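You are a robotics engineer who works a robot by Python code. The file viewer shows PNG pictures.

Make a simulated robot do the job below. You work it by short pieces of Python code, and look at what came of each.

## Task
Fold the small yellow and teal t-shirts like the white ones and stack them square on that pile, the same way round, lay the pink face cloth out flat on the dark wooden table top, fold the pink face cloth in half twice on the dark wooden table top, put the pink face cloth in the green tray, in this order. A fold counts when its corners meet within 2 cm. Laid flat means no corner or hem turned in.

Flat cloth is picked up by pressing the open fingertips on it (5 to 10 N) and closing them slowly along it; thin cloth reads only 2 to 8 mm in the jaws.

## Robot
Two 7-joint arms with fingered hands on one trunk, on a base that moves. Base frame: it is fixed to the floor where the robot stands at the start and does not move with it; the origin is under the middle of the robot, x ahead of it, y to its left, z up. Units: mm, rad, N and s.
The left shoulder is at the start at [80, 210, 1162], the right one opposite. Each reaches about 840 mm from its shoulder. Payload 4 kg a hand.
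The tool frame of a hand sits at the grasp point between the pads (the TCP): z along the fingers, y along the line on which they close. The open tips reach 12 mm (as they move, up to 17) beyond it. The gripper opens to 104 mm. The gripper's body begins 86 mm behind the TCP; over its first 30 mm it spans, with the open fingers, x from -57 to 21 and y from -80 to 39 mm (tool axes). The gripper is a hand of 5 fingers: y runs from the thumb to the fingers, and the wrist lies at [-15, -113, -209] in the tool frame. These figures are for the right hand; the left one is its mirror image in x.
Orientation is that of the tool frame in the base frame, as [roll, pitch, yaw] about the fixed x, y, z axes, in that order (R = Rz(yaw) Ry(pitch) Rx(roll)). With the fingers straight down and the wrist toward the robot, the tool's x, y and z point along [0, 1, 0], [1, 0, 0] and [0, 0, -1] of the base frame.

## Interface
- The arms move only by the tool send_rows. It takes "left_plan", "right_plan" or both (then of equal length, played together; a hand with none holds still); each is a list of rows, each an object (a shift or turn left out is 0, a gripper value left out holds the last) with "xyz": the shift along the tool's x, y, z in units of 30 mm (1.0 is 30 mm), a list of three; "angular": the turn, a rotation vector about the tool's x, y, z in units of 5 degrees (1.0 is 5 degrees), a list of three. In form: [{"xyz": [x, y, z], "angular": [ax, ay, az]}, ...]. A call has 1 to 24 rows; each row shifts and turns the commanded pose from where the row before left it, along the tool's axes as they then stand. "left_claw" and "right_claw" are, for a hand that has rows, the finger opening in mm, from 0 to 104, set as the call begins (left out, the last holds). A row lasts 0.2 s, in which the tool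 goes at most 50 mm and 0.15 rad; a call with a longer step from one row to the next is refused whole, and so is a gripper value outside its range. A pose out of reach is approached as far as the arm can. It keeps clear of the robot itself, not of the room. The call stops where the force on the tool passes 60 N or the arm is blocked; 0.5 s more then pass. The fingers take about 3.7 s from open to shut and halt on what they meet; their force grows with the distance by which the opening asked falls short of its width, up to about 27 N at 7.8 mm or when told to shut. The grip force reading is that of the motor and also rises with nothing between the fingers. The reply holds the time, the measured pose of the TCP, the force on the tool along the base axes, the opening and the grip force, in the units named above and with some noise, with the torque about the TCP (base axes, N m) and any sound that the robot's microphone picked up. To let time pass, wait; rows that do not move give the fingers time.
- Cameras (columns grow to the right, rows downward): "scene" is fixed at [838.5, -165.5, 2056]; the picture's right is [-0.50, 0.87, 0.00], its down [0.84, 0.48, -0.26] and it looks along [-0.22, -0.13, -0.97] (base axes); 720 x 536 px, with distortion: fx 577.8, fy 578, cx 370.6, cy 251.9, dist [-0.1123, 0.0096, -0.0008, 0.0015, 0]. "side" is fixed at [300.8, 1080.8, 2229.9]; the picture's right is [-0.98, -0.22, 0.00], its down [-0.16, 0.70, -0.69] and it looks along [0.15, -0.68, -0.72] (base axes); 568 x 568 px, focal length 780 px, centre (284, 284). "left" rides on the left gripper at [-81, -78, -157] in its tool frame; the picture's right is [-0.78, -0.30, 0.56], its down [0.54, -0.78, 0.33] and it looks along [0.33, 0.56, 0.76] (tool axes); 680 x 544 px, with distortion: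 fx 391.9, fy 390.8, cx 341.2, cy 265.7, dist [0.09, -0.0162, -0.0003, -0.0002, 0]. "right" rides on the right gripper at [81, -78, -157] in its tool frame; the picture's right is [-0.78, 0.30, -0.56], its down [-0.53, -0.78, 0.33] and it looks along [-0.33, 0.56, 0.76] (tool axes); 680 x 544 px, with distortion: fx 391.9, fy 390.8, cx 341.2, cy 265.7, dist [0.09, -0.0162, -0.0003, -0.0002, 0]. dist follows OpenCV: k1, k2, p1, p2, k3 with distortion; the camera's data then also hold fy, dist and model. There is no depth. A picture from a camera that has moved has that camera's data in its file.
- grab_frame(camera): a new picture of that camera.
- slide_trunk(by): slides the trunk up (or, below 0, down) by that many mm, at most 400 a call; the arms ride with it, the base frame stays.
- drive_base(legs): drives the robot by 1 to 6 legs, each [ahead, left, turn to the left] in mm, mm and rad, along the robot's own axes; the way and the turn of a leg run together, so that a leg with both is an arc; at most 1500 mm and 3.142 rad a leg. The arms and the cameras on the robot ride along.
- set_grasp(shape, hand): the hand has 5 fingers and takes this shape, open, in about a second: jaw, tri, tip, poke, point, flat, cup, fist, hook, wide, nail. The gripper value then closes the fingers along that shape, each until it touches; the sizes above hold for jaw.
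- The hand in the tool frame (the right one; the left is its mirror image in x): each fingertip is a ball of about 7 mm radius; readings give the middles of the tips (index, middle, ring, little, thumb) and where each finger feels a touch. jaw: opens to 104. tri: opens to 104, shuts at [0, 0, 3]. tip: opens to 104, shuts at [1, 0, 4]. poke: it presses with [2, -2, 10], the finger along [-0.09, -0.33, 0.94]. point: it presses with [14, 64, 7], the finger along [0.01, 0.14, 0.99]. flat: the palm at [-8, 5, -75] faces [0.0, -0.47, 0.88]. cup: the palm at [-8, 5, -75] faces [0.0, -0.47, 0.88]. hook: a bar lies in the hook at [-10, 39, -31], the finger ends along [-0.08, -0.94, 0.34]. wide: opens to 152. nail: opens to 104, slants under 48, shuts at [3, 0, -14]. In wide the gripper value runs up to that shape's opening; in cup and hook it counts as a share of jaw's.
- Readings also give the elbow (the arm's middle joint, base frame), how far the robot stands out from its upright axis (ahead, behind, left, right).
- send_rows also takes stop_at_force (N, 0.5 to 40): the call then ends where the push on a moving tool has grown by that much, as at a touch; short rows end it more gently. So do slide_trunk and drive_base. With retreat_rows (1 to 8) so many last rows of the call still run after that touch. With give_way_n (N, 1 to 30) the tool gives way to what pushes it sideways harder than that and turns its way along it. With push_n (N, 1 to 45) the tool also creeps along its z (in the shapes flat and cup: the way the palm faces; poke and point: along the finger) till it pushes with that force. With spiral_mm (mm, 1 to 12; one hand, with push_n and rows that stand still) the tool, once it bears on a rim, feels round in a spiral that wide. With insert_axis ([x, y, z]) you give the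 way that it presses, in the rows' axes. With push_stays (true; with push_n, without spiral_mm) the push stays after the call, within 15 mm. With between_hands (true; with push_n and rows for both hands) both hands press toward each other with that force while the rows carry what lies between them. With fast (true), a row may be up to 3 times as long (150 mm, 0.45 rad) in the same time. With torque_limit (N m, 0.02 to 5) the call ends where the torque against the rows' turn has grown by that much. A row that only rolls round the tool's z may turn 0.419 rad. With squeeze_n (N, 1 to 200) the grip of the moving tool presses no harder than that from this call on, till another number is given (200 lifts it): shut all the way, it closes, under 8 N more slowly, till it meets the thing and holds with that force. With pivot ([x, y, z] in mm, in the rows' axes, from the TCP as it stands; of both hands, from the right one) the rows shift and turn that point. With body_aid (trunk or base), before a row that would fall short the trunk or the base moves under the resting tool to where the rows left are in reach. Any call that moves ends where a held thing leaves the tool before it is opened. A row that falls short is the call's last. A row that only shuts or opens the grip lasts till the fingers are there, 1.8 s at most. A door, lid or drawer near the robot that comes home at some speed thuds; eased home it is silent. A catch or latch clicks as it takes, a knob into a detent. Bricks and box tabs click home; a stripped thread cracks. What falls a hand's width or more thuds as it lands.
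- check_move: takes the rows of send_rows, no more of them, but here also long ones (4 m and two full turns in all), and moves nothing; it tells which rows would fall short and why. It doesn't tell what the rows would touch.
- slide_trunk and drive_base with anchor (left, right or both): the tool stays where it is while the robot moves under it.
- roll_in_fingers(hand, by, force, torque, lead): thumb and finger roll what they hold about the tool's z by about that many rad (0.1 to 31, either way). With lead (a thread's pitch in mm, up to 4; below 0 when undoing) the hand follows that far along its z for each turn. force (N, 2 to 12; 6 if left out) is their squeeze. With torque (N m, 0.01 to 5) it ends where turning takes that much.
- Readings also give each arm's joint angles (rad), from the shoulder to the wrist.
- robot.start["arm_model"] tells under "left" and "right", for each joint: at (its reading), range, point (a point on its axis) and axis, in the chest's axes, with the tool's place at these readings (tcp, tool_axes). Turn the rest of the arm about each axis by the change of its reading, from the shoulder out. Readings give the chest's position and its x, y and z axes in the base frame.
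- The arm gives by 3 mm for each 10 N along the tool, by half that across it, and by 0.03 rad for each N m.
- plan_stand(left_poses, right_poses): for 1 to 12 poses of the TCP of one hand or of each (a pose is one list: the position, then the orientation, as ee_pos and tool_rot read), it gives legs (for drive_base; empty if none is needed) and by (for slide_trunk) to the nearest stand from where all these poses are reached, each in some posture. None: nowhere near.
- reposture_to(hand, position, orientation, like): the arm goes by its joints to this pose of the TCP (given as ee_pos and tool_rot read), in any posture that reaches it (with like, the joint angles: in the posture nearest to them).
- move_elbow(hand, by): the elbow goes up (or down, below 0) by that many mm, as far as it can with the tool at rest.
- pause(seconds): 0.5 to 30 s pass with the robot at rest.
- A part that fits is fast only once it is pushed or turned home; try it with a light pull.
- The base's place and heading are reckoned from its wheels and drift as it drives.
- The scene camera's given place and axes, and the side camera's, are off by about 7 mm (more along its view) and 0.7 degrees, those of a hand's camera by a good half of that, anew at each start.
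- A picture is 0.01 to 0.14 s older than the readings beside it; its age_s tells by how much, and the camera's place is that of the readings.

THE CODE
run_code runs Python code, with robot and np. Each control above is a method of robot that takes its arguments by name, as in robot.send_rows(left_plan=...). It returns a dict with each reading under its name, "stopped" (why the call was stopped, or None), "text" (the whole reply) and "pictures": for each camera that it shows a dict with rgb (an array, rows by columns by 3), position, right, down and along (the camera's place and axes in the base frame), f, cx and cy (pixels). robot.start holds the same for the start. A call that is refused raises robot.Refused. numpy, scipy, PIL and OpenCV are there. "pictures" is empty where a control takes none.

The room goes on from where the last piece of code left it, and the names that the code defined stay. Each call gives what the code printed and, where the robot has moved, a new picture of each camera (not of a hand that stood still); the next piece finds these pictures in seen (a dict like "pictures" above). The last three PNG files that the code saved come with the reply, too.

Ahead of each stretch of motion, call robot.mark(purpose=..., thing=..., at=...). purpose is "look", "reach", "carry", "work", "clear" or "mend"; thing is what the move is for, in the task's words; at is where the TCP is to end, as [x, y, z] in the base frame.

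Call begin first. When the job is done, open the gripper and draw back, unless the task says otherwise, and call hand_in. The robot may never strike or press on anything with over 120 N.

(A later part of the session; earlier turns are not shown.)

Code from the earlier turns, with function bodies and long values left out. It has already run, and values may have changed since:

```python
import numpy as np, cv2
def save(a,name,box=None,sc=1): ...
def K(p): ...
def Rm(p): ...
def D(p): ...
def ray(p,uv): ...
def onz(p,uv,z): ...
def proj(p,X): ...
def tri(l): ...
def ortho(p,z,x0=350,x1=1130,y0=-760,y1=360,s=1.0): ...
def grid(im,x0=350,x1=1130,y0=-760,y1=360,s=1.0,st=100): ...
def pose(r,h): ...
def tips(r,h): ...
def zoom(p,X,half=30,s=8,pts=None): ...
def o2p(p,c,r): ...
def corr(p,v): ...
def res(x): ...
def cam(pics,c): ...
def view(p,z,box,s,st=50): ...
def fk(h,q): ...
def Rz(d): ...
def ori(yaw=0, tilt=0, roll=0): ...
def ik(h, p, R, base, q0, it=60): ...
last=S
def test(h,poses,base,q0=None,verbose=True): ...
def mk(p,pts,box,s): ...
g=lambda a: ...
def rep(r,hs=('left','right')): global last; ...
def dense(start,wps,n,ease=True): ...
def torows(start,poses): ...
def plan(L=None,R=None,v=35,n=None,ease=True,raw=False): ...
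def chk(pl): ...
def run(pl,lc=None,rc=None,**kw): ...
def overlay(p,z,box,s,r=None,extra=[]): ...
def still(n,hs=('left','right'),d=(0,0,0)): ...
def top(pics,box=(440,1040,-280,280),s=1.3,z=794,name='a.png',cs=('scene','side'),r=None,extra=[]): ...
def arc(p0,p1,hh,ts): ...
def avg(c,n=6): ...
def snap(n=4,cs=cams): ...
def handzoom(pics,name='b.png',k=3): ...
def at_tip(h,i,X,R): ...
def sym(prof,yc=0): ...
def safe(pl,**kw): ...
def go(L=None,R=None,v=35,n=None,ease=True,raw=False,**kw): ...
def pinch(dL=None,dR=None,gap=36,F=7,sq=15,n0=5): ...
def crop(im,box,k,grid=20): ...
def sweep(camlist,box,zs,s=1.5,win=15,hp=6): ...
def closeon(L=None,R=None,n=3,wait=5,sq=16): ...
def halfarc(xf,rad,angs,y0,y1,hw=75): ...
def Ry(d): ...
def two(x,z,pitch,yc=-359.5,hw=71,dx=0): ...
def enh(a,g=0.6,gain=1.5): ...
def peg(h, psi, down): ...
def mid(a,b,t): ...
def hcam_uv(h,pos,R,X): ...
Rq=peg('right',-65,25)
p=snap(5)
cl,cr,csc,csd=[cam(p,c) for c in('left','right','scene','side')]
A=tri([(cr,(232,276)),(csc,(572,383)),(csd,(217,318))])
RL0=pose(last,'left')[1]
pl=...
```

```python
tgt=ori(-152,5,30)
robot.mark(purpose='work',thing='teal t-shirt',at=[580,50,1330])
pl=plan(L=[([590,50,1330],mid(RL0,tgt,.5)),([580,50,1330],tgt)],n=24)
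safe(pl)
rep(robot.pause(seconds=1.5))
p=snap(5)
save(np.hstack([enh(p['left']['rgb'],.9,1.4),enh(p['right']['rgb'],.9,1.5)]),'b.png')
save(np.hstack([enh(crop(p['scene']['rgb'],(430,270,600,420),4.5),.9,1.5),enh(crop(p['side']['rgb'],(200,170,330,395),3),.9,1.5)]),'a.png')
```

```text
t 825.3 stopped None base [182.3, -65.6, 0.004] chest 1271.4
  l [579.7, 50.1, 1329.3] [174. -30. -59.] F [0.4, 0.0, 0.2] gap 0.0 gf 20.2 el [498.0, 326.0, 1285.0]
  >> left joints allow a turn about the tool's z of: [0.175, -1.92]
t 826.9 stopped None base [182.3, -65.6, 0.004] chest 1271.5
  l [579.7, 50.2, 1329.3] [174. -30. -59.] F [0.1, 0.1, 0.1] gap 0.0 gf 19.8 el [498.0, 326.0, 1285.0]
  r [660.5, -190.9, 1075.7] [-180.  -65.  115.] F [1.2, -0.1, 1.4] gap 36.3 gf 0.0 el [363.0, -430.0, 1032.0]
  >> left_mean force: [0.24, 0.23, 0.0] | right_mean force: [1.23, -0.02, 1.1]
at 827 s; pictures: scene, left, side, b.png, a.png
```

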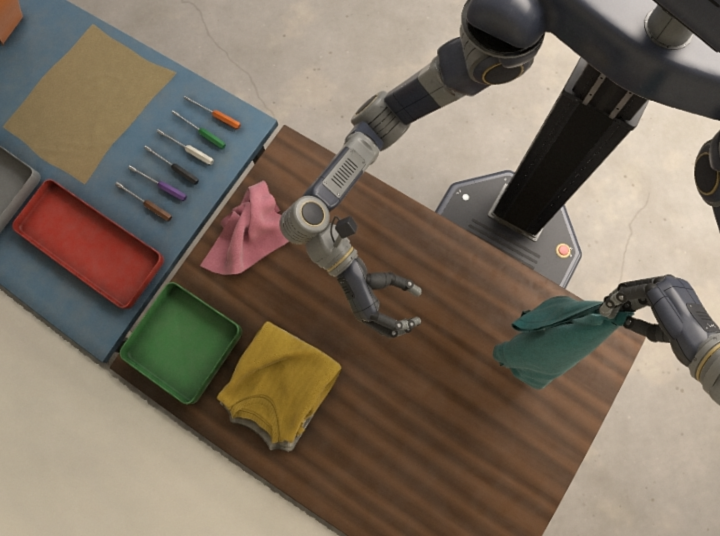

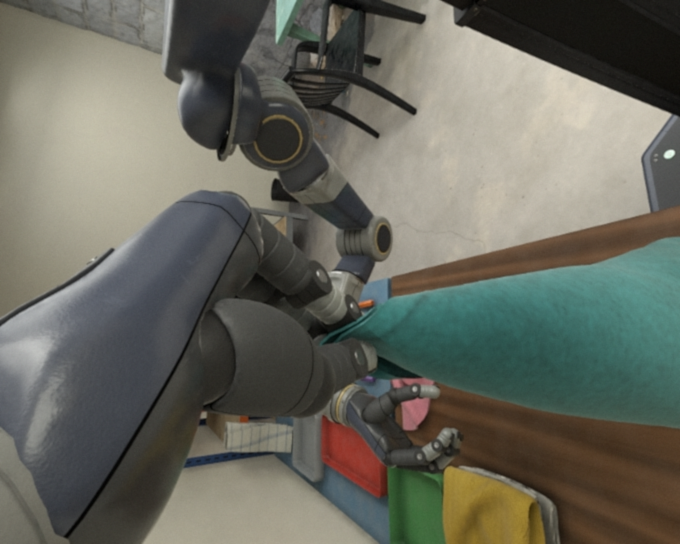

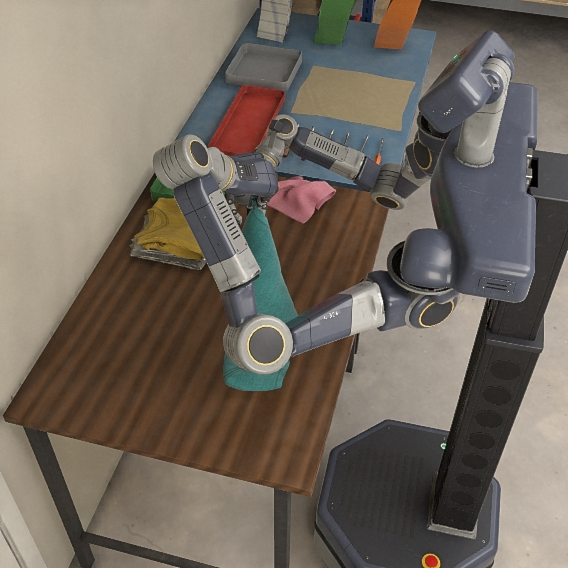

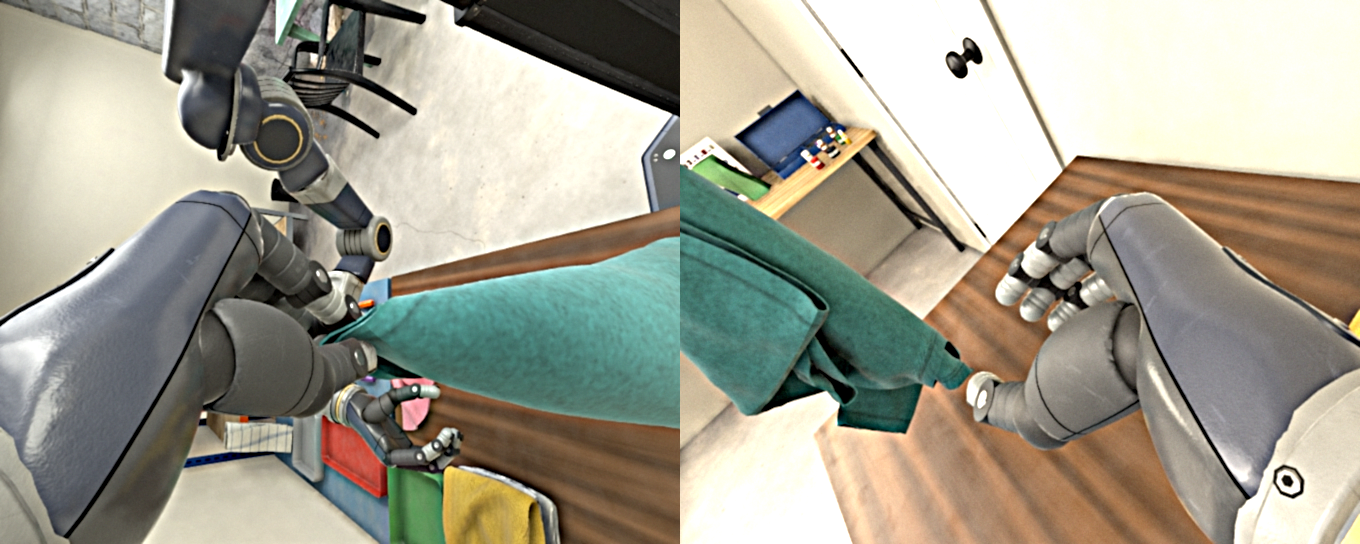

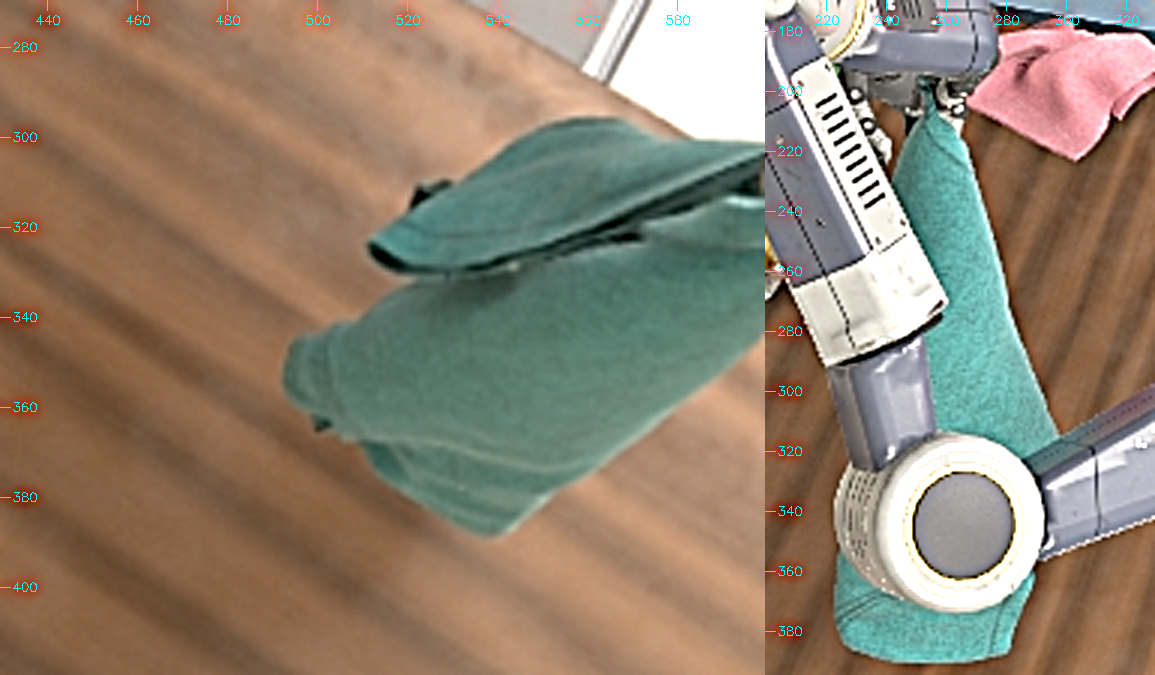

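```python
cl,cr,csc,csd=[cam(p,c) for c in('left','right','scene','side')]
print('A',tri([(cr,(149,310)),(csc,(511,324))]))
def onsil(c1,uv,c2,pts):
    pts=np.array(pts,float); q=np.vstack([a+(b-a)*np.linspace(0,1,25)[:,None] for a,b in zip(pts[:-1],pts[1:])])
    return min(((tri([(c1,uv),(c2,tuple(x))]),x.round()) for x in q),key=lambda t:sum(t[0][1]))
for uv in[(128,345),(100,380),(68,414)]: print('seam',onsil(cr,uv,csc,[(511,324),(530,311),(550,298),(565,296)]))
for uv in[(120,280),(80,255),(30,225)]: print('hem',onsil(cr,uv,csc,[(515,329),(535,329),(560,319),(600,303)]))
save(enh(crop(p['right']['rgb'],(0,180,320,460),3.6),.8,1.9),'a.png')
```

```text
A (array([ 605.8,  -35.1, 1077.4]), [0.9, 0.9])
seam ((array([ 576.7,  -20.5, 1061.9]), [0.1, 0.1]), array([524., 315.]))
seam ((array([ 541.4,   -1.5, 1048.1]), [0.3, 0.3]), array([540., 304.]))
seam ((array([ 497.8,   35.2, 1027.6]), [0.3, 0.3]), array([565., 296.]))
hem ((array([ 610.7,  -21.5, 1102.1]), [0.0, 0.0]), array([520., 329.]))
hem ((array([ 608.1,  -10.1, 1128.5]), [0.1, 0.1]), array([531., 329.]))
hem ((array([ 605.3,   -3.8, 1159.1]), [0.1, 0.1]), array([540., 327.]))
at 827 s; pictures: a.png
```

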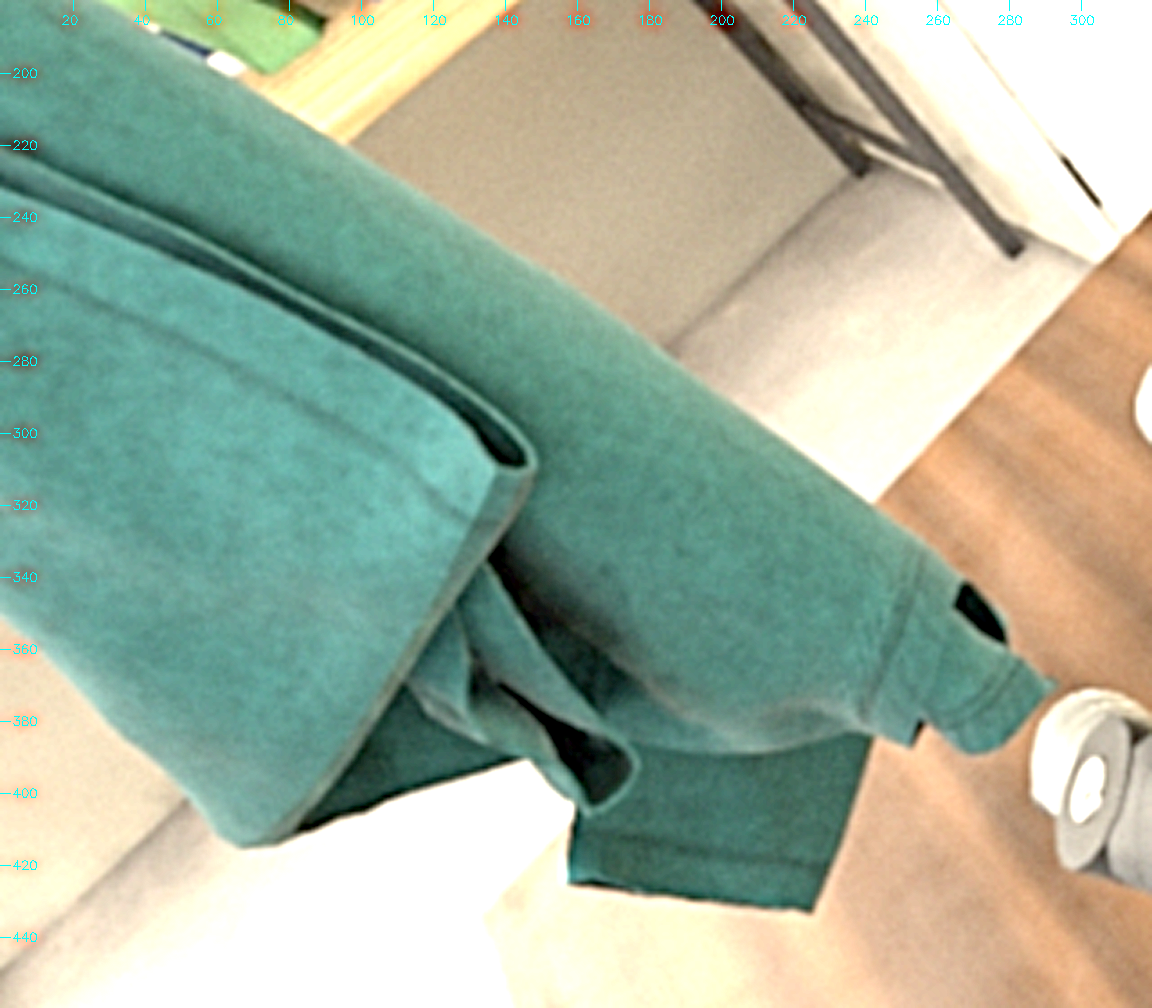

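```python
p=snap(16,cs=('right','scene'))
save(np.hstack([enh(crop(p['right']['rgb'],(205,310,300,400),9,10),.8,2.0),enh(crop(p['scene']['rgb'],(480,325,535,392),12,10)[np.r_[0:804,[803]*6]],.8,1.7)]),'a.png')
```

```text
at 827 s; pictures: a.png
```

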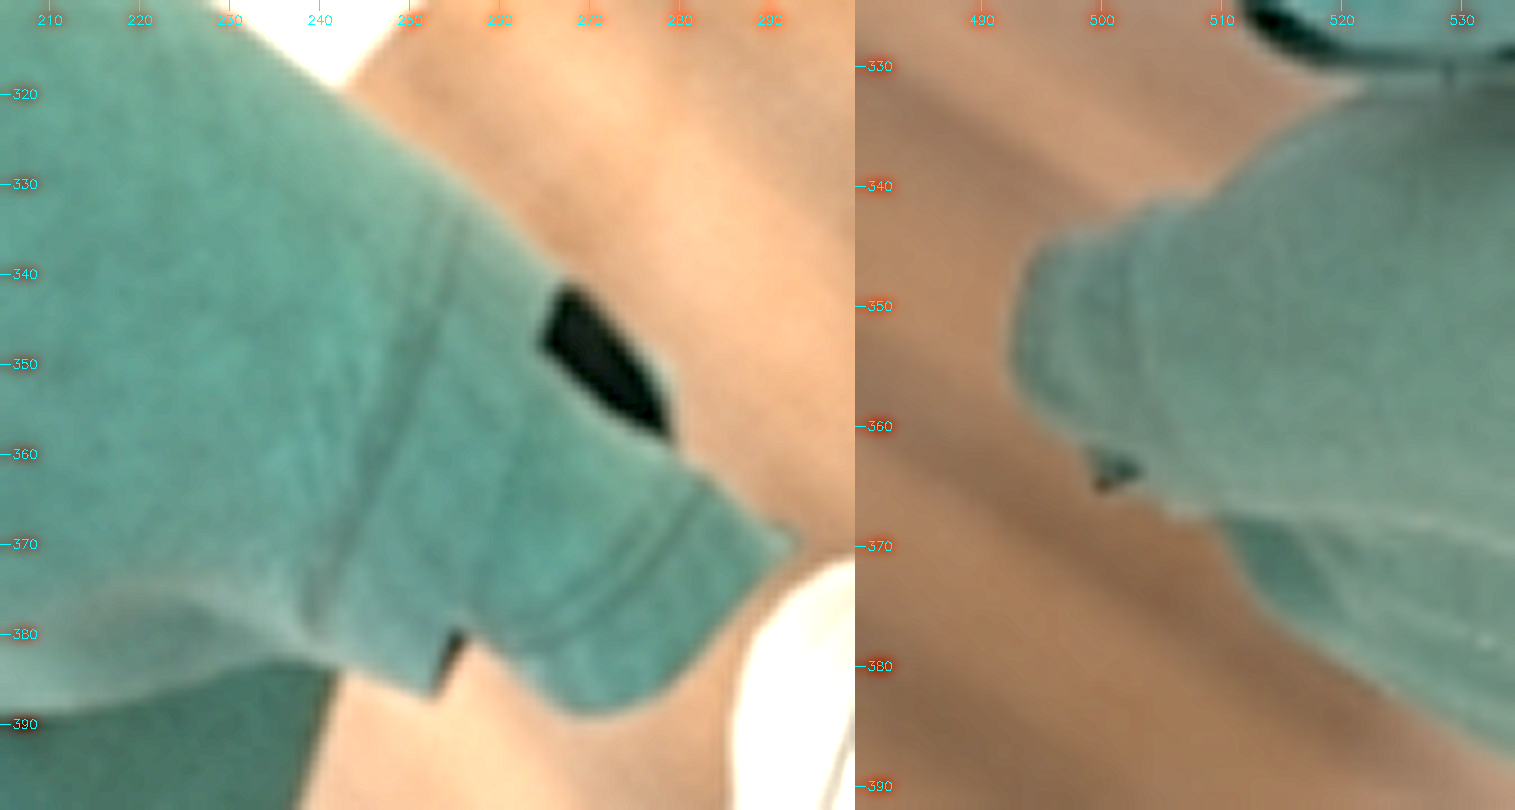

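```python
robot.mark(purpose='carry',thing='teal t-shirt',at=[600,20,1050])
pl=plan(L=[([585,115,1315],ori(-135,8,20)),([590,150,1280],ori(-120,8,10)),([595,125,1210],ori(-115,8,6)),([600,75,1130],ori(-112,8,4)),([600,20,1055],ori(-112,8,4))],
        R=[([655,-230,1070],mid(Rq,ori(65,20),.25)),([645,-270,1050],mid(Rq,ori(65,20),.55)),([630,-300,1020],mid(Rq,ori(65,20),.85)),([620,-320,990],ori(65,20)),([615,-330,970],ori(65,20))],v=26)
safe(pl)
p=snap(4)
save(np.hstack([enh(p['left']['rgb'],.9,1.4),enh(p['right']['rgb'],.9,1.5)]),'b.png')
save(np.hstack([enh(overlay(cam(p,c),800,(400,800,-300,280),1.25,None,[]),.9,1.5) for c in('scene','side')]),'a.png')
```

```text
t 829.7 stopped None base [182.3, -65.6, 0.004] chest 1271.2
  l [592.3, 146.1, 1259.2] [172.  -9. -27.] F [-0.4, -0.9, 0.5] gap 0.0 gf 20.1 el [429.0, 391.0, 1270.0]
  r [646.9, -263.9, 1053.9] [161. -33. 143.] F [1.7, 0.0, -0.2] gap 36.3 gf 0.0 el [350.0, -454.0, 1044.0]
  >> left joints allow a turn about the tool's z of: [0.175, -1.396] | right joints allow a turn about the tool's z of: [3.665, -1.396]
t 833.2 stopped None base [182.3, -65.6, 0.004] chest 1270.4
  l [599.8, 19.4, 1055.0] [172.  -4. -21.] F [-0.2, 1.2, 1.4] gap 0.0 gf 20.1 el [445.0, 355.0, 1166.0]
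  r [615.1, -329.7, 969.9] [160.   0. 155.] F [-0.2, 1.5, 0.3] gap 36.3 gf 0.1 el [286.0, -422.0, 1007.0]
  >> left joints allow a turn about the tool's z of: [2.269, -3.491] | right joints allow a turn about the tool's z of: [2.443, -2.269]
at 833 s; pictures: scene, right, left, side, b.png, a.png
```

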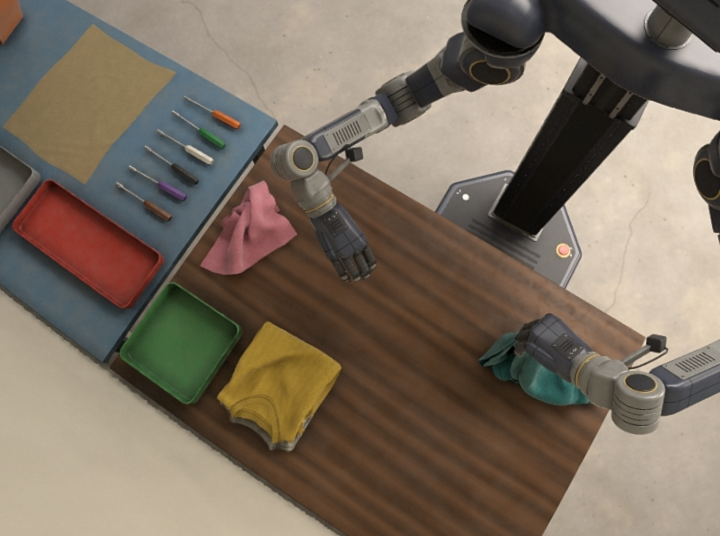

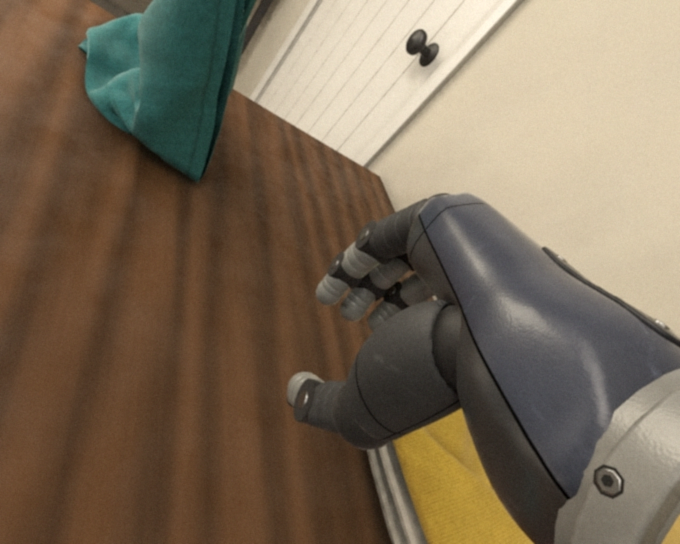

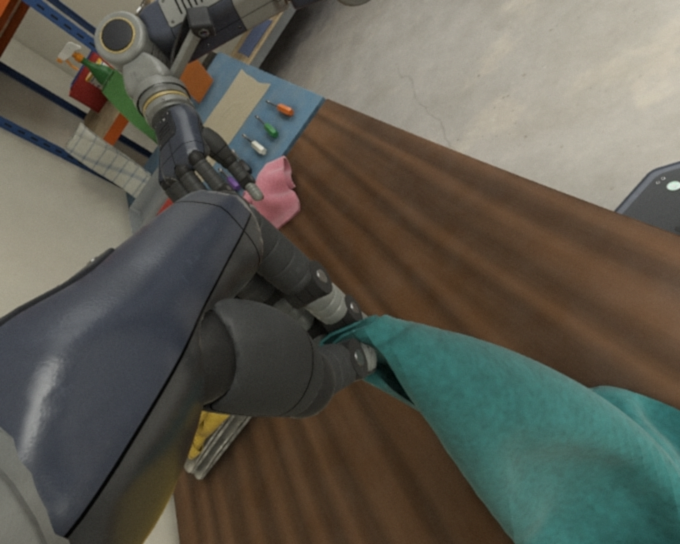

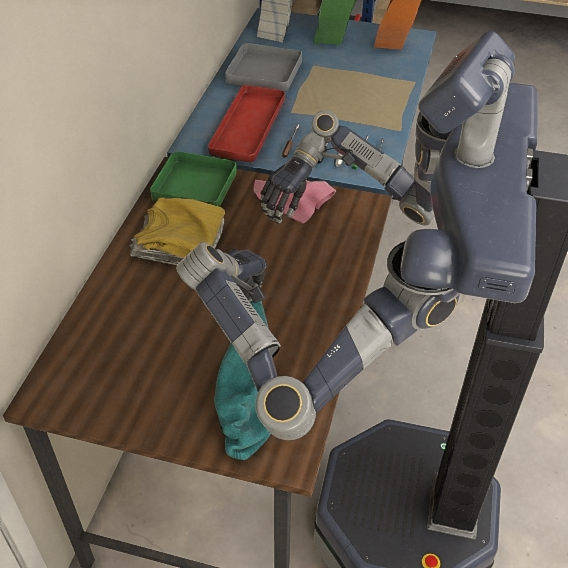

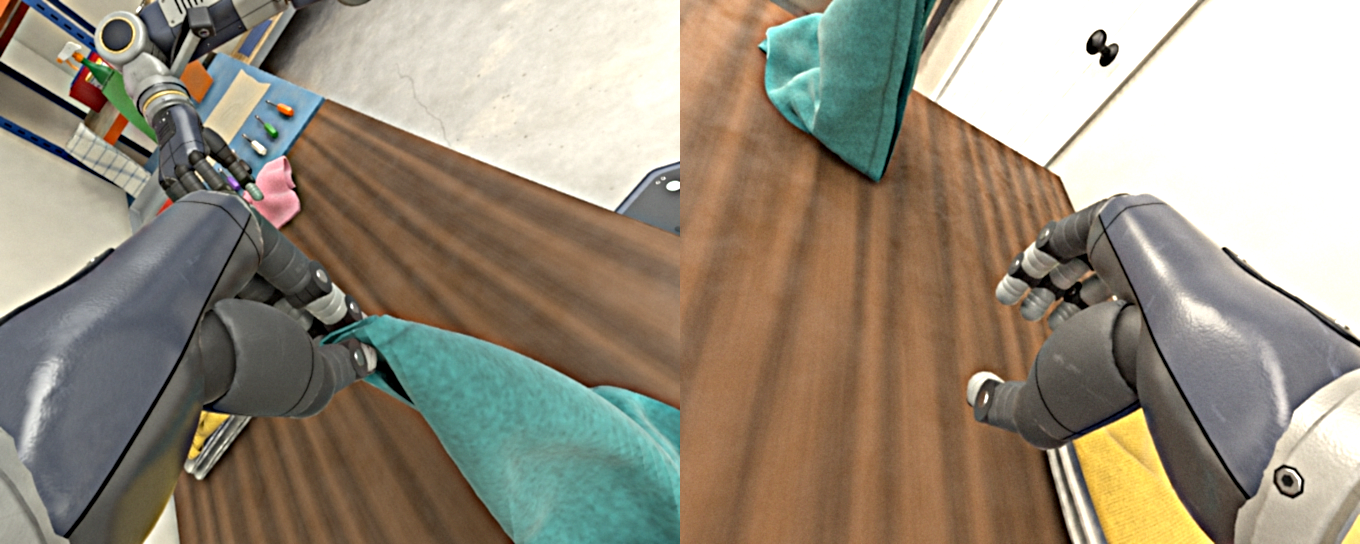

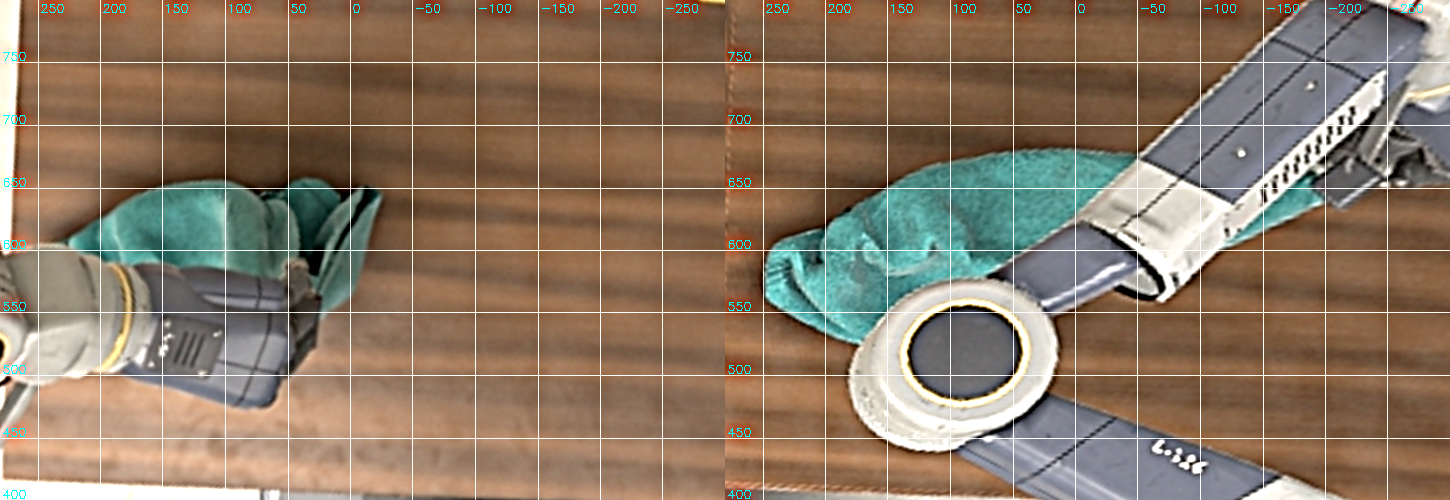

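```python
robot.mark(purpose='carry',thing='teal t-shirt',at=[540,-245,812])
pl=plan(L=[([600,-60,1045],ori(-114,6,4)),([590,-130,1020],ori(-116,6,4)),([568,-187,972],ori(-118,6,4)),([548,-228,900],ori(-120,6,4)),([540,-245,814],ori(-120,6,4))],
        R=[([610,-360,970],ori(65,20)),([595,-395,965],ori(65,20)),([580,-420,955],ori(65,18)),([565,-435,945],ori(65,16)),([555,-440,935],ori(65,14))],v=26)
safe(pl)
p=snap(4)
save(np.hstack([enh(p['left']['rgb'],.9,1.4),enh(p['right']['rgb'],.9,1.5)]),'b.png')
save(np.hstack([enh(overlay(cam(p,c),800,(400,800,-340,240),1.25,None,[]),.9,1.5) for c in('scene','side')]),'a.png')
```

```text
t 838.0 stopped None base [182.3, -65.6, 0.004] chest 1271.6
  l [538.8, -246.3, 813.7] [174.  -4. -29.] F [-0.5, -0.3, 0.5] gap 0.0 gf 19.7 el [496.0, 143.0, 1083.0]
  r [555.3, -440.0, 934.7] [166.  -0. 155.] F [2.6, 1.5, -1.1] gap 36.3 gf 0.0 el [256.0, -440.0, 1018.0]
  >> left joints allow a turn about the tool's z of: [1.047, -0.524] | right joints allow a turn about the tool's z of: [2.618, -1.92]
at 838 s; pictures: scene, right, left, side, b.png, a.png
```

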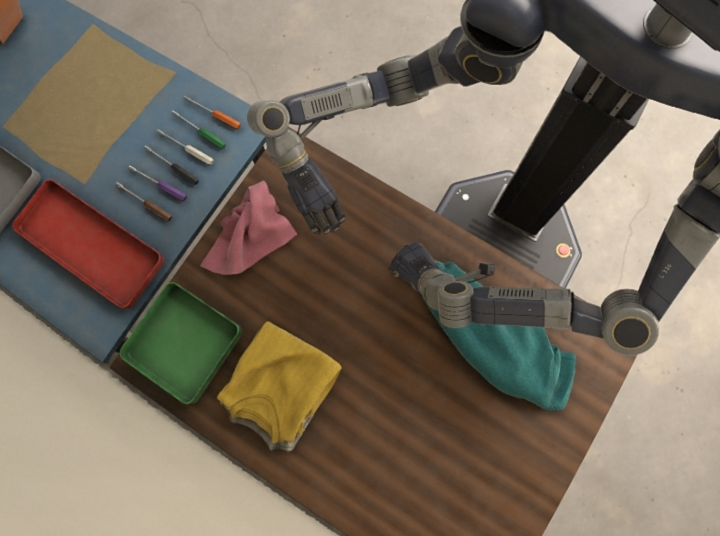

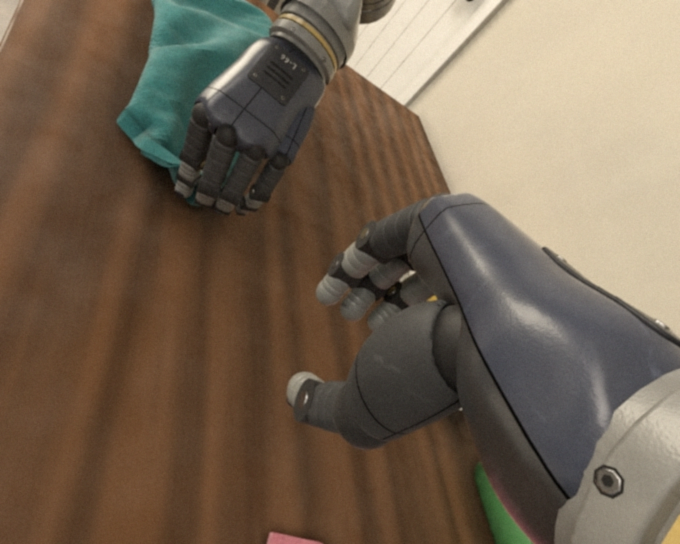

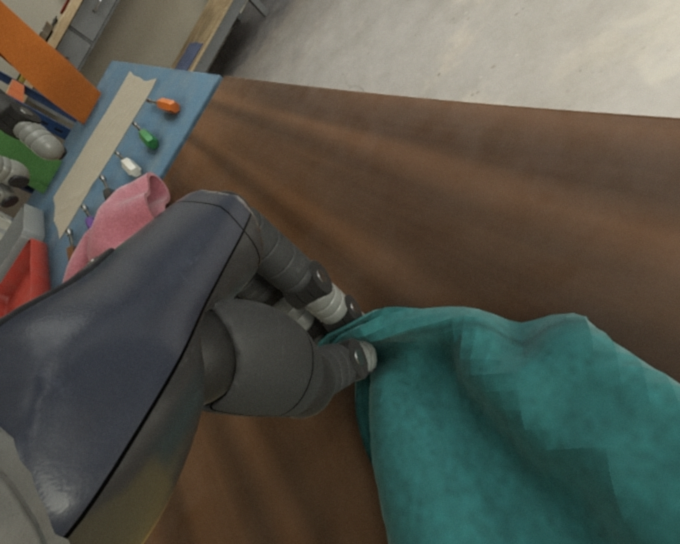

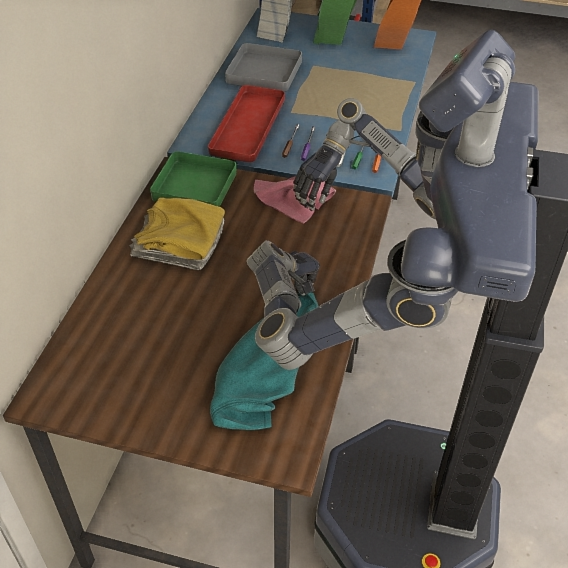

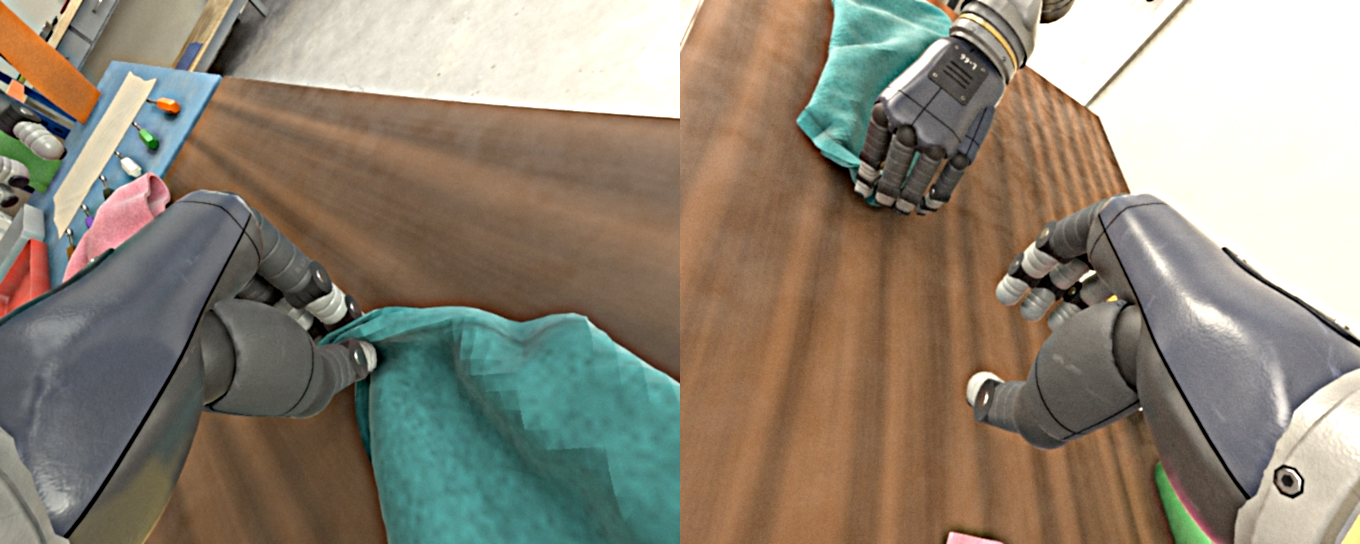

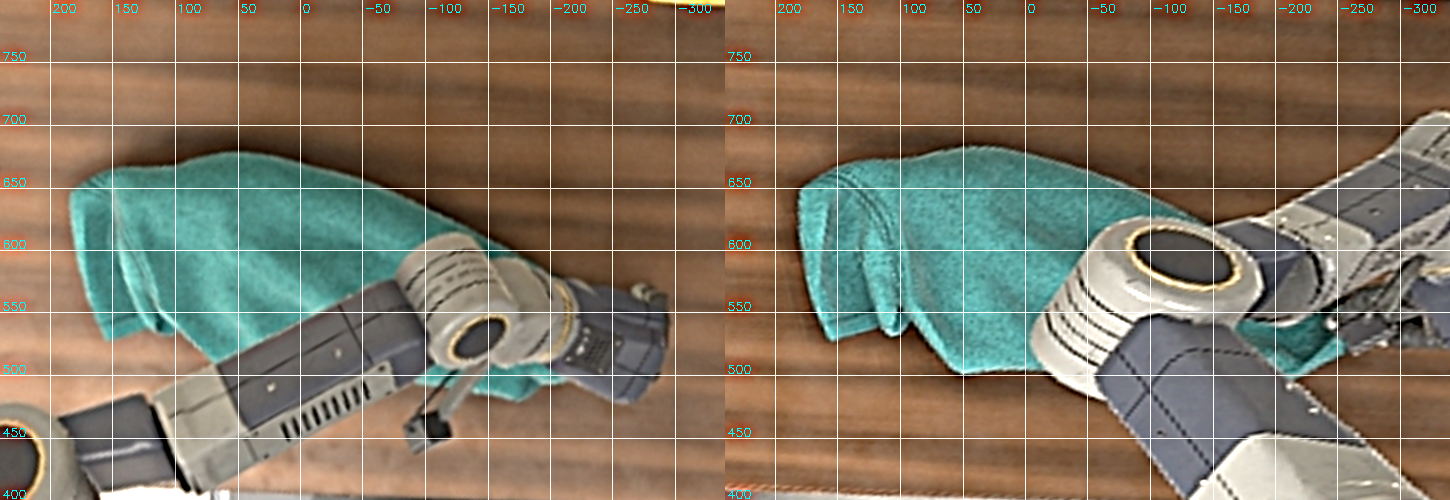

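```python
robot.mark(purpose='clear',thing='teal t-shirt',at=[590,-60,960])
pl=plan(L=[([537,-252,815],ori(-120,6,4))],n=3); pl['left_plan']+=[{'xyz':[0,0,0]}]*3
run(pl,lc=38)
robot.mark(purpose='reach',thing='teal t-shirt',at=[530,-300,880])
go(L=[([538,-250,865],ori(-118,6,4)),([560,-160,930],ori(-100,10,2)),([590,-40,970],ori(-75,16,0))],R=[([553,-435,932],ori(65,14)),([545,-390,915],ori(65,12)),([530,-305,880],ori(65,10))],v=30)
p=snap(5)
save(np.hstack([enh(p['left']['rgb'],.9,1.4),enh(p['right']['rgb'],.9,1.5)]),'b.png')
save(np.hstack([enh(overlay(cam(p,c),800,(440,640,-320,-120),2.4,last,[]),.9,1.5) for c in('scene','left','right')]),'a.png')
```

```text
t 840.1 stopped None base [182.3, -65.6, 0.004] chest 1271.6
  l [538.0, -250.0, 816.0] [174.  -4. -30.] F [-1.8, -0.7, -0.4] gap 35.7 gf 0.1 el [497.0, 140.0, 1084.0]
  >> left_mean force: [-1.34, 0.6, -0.16] | right_mean force: [1.66, 0.59, -1.29] | left joints allow a turn about the tool's z of: [1.047, -0.524]
t 844.2 stopped None base [182.3, -65.6, 0.004] chest 1271.3
  l [589.7, -40.7, 970.9] [164.  -0.  15.] F [-1.2, -0.2, -1.0] gap 35.7 gf 0.0 el [382.0, 364.0, 1109.0]
  r [529.2, -303.9, 880.4] [170.  -0. 155.] F [0.9, -0.1, 0.9] gap 36.3 gf 0.1 el [245.0, -283.0, 971.0]
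  >> left joints allow a turn about the tool's z of: [2.967, -1.92] | right joints allow a turn about the tool's z of: [3.142, -3.491]
at 844 s; pictures: scene, right, left, side, b.png, a.png
```

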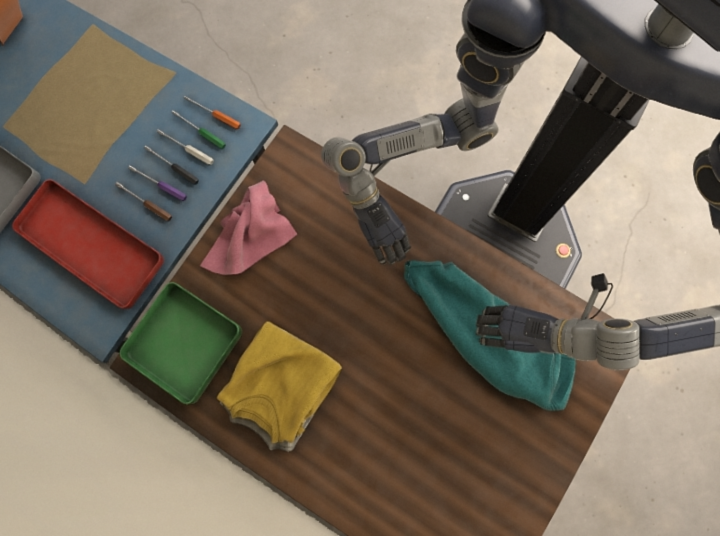

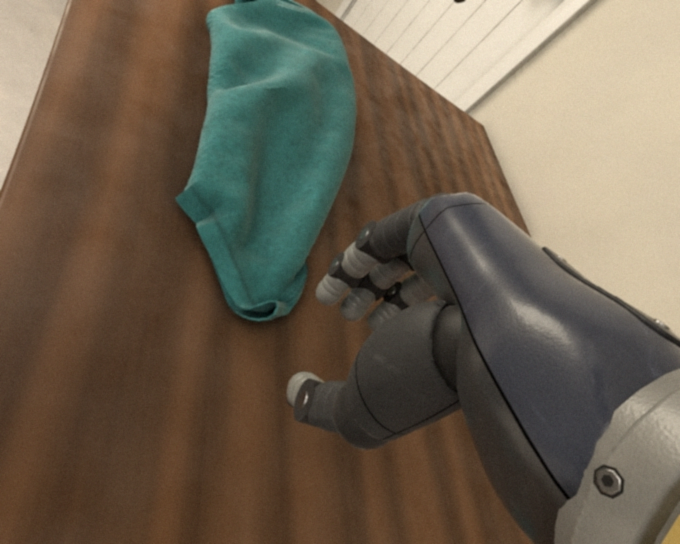

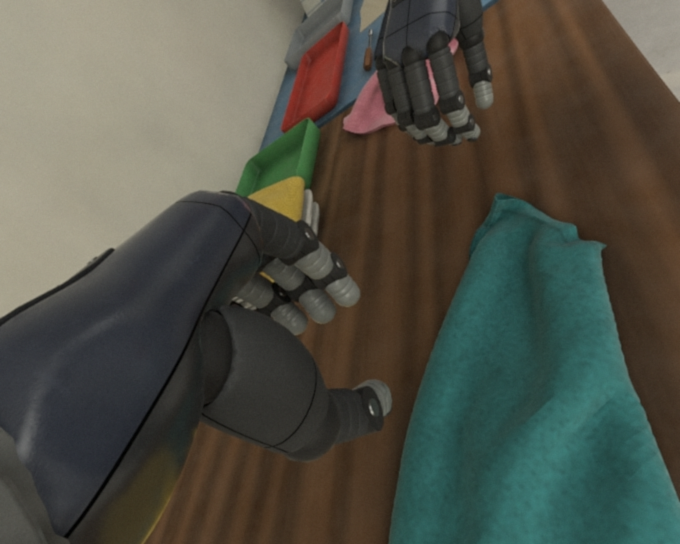

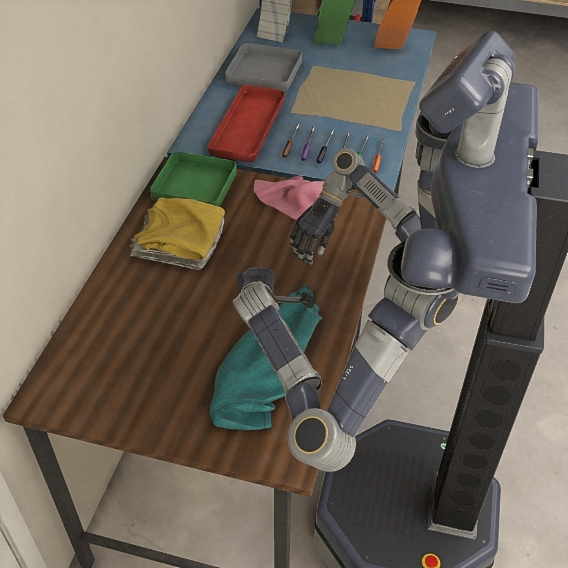

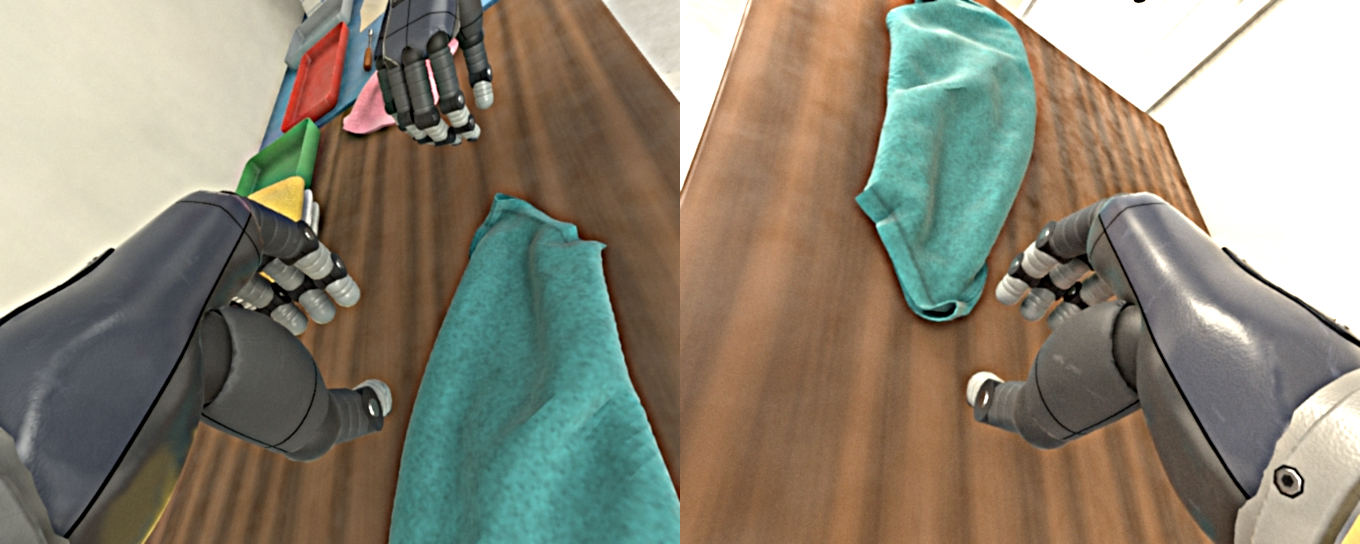

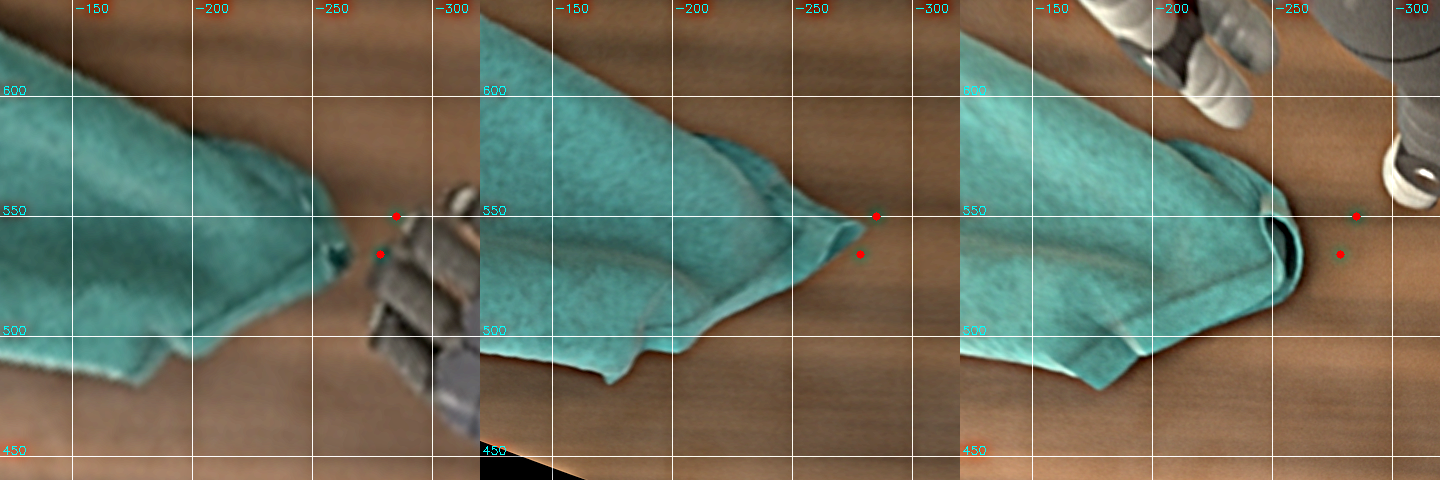

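```python
robot.mark(purpose='reach',thing='teal t-shirt',at=[537,-251,810])
go(R=[([535,-262,845],ori(76,10)),([537,-251,810],ori(80,10))],v=20,rc=36)
r=pinch(dR=4,gap=36,F=6,sq=20,n0=4)
p=snap(3,cs=('right','left'))
save(np.hstack([enh(p['left']['rgb'],.9,1.4),enh(p['right']['rgb'],.9,1.5)]),'b.png')
```

```text
t 845.8 stopped None base [182.3, -65.6, 0.004] chest 1271.3
  r [537.1, -251.8, 809.6] [170.   0. 170.] F [-1.1, 0.0, -0.2] gap 36.3 gf 0.1 el [245.0, -288.0, 971.0]
  >> right joints allow a turn about the tool's z of: [1.92, -2.967]
t 846.7 stopped None base [182.3, -65.6, 0.004] chest 1271.5
  r [537.1, -250.9, 806.8] [170.   0. 170.] F [-0.8, -1.2, 5.2] gap 36.6 gf 0.1 el [245.0, -286.0, 971.0]
  >> left_mean force: [-0.21, 0.3, -1.12] | right_mean force: [-1.2, -0.36, 2.62] | right_touch: [-, -, -, -, [2.2, -29.4, 11.5]] | right joints allow a turn about the tool's z of: [1.92, -2.967]
t 850.5 stopped None base [182.3, -65.6, 0.004] chest 1271.4
  r [538.4, -246.7, 804.6] [170.   0. 170.] F [-2.6, -0.9, 7.1] gap 0.0 gf 20.0 el [245.0, -285.0, 971.0]
  >> left_mean force: [-0.84, -0.1, -0.71] | right_mean force: [-2.32, -1.5, 5.61] | right_touch: [-, -, -, -, [2.1, -12.9, 12.3]] | right joints allow a turn about the tool's z of: [1.92, -2.967]
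right tips y [0.5, -0.1, -0.2, 2.3, -9.2]
at 851 s; pictures: scene, right, side, b.png
```

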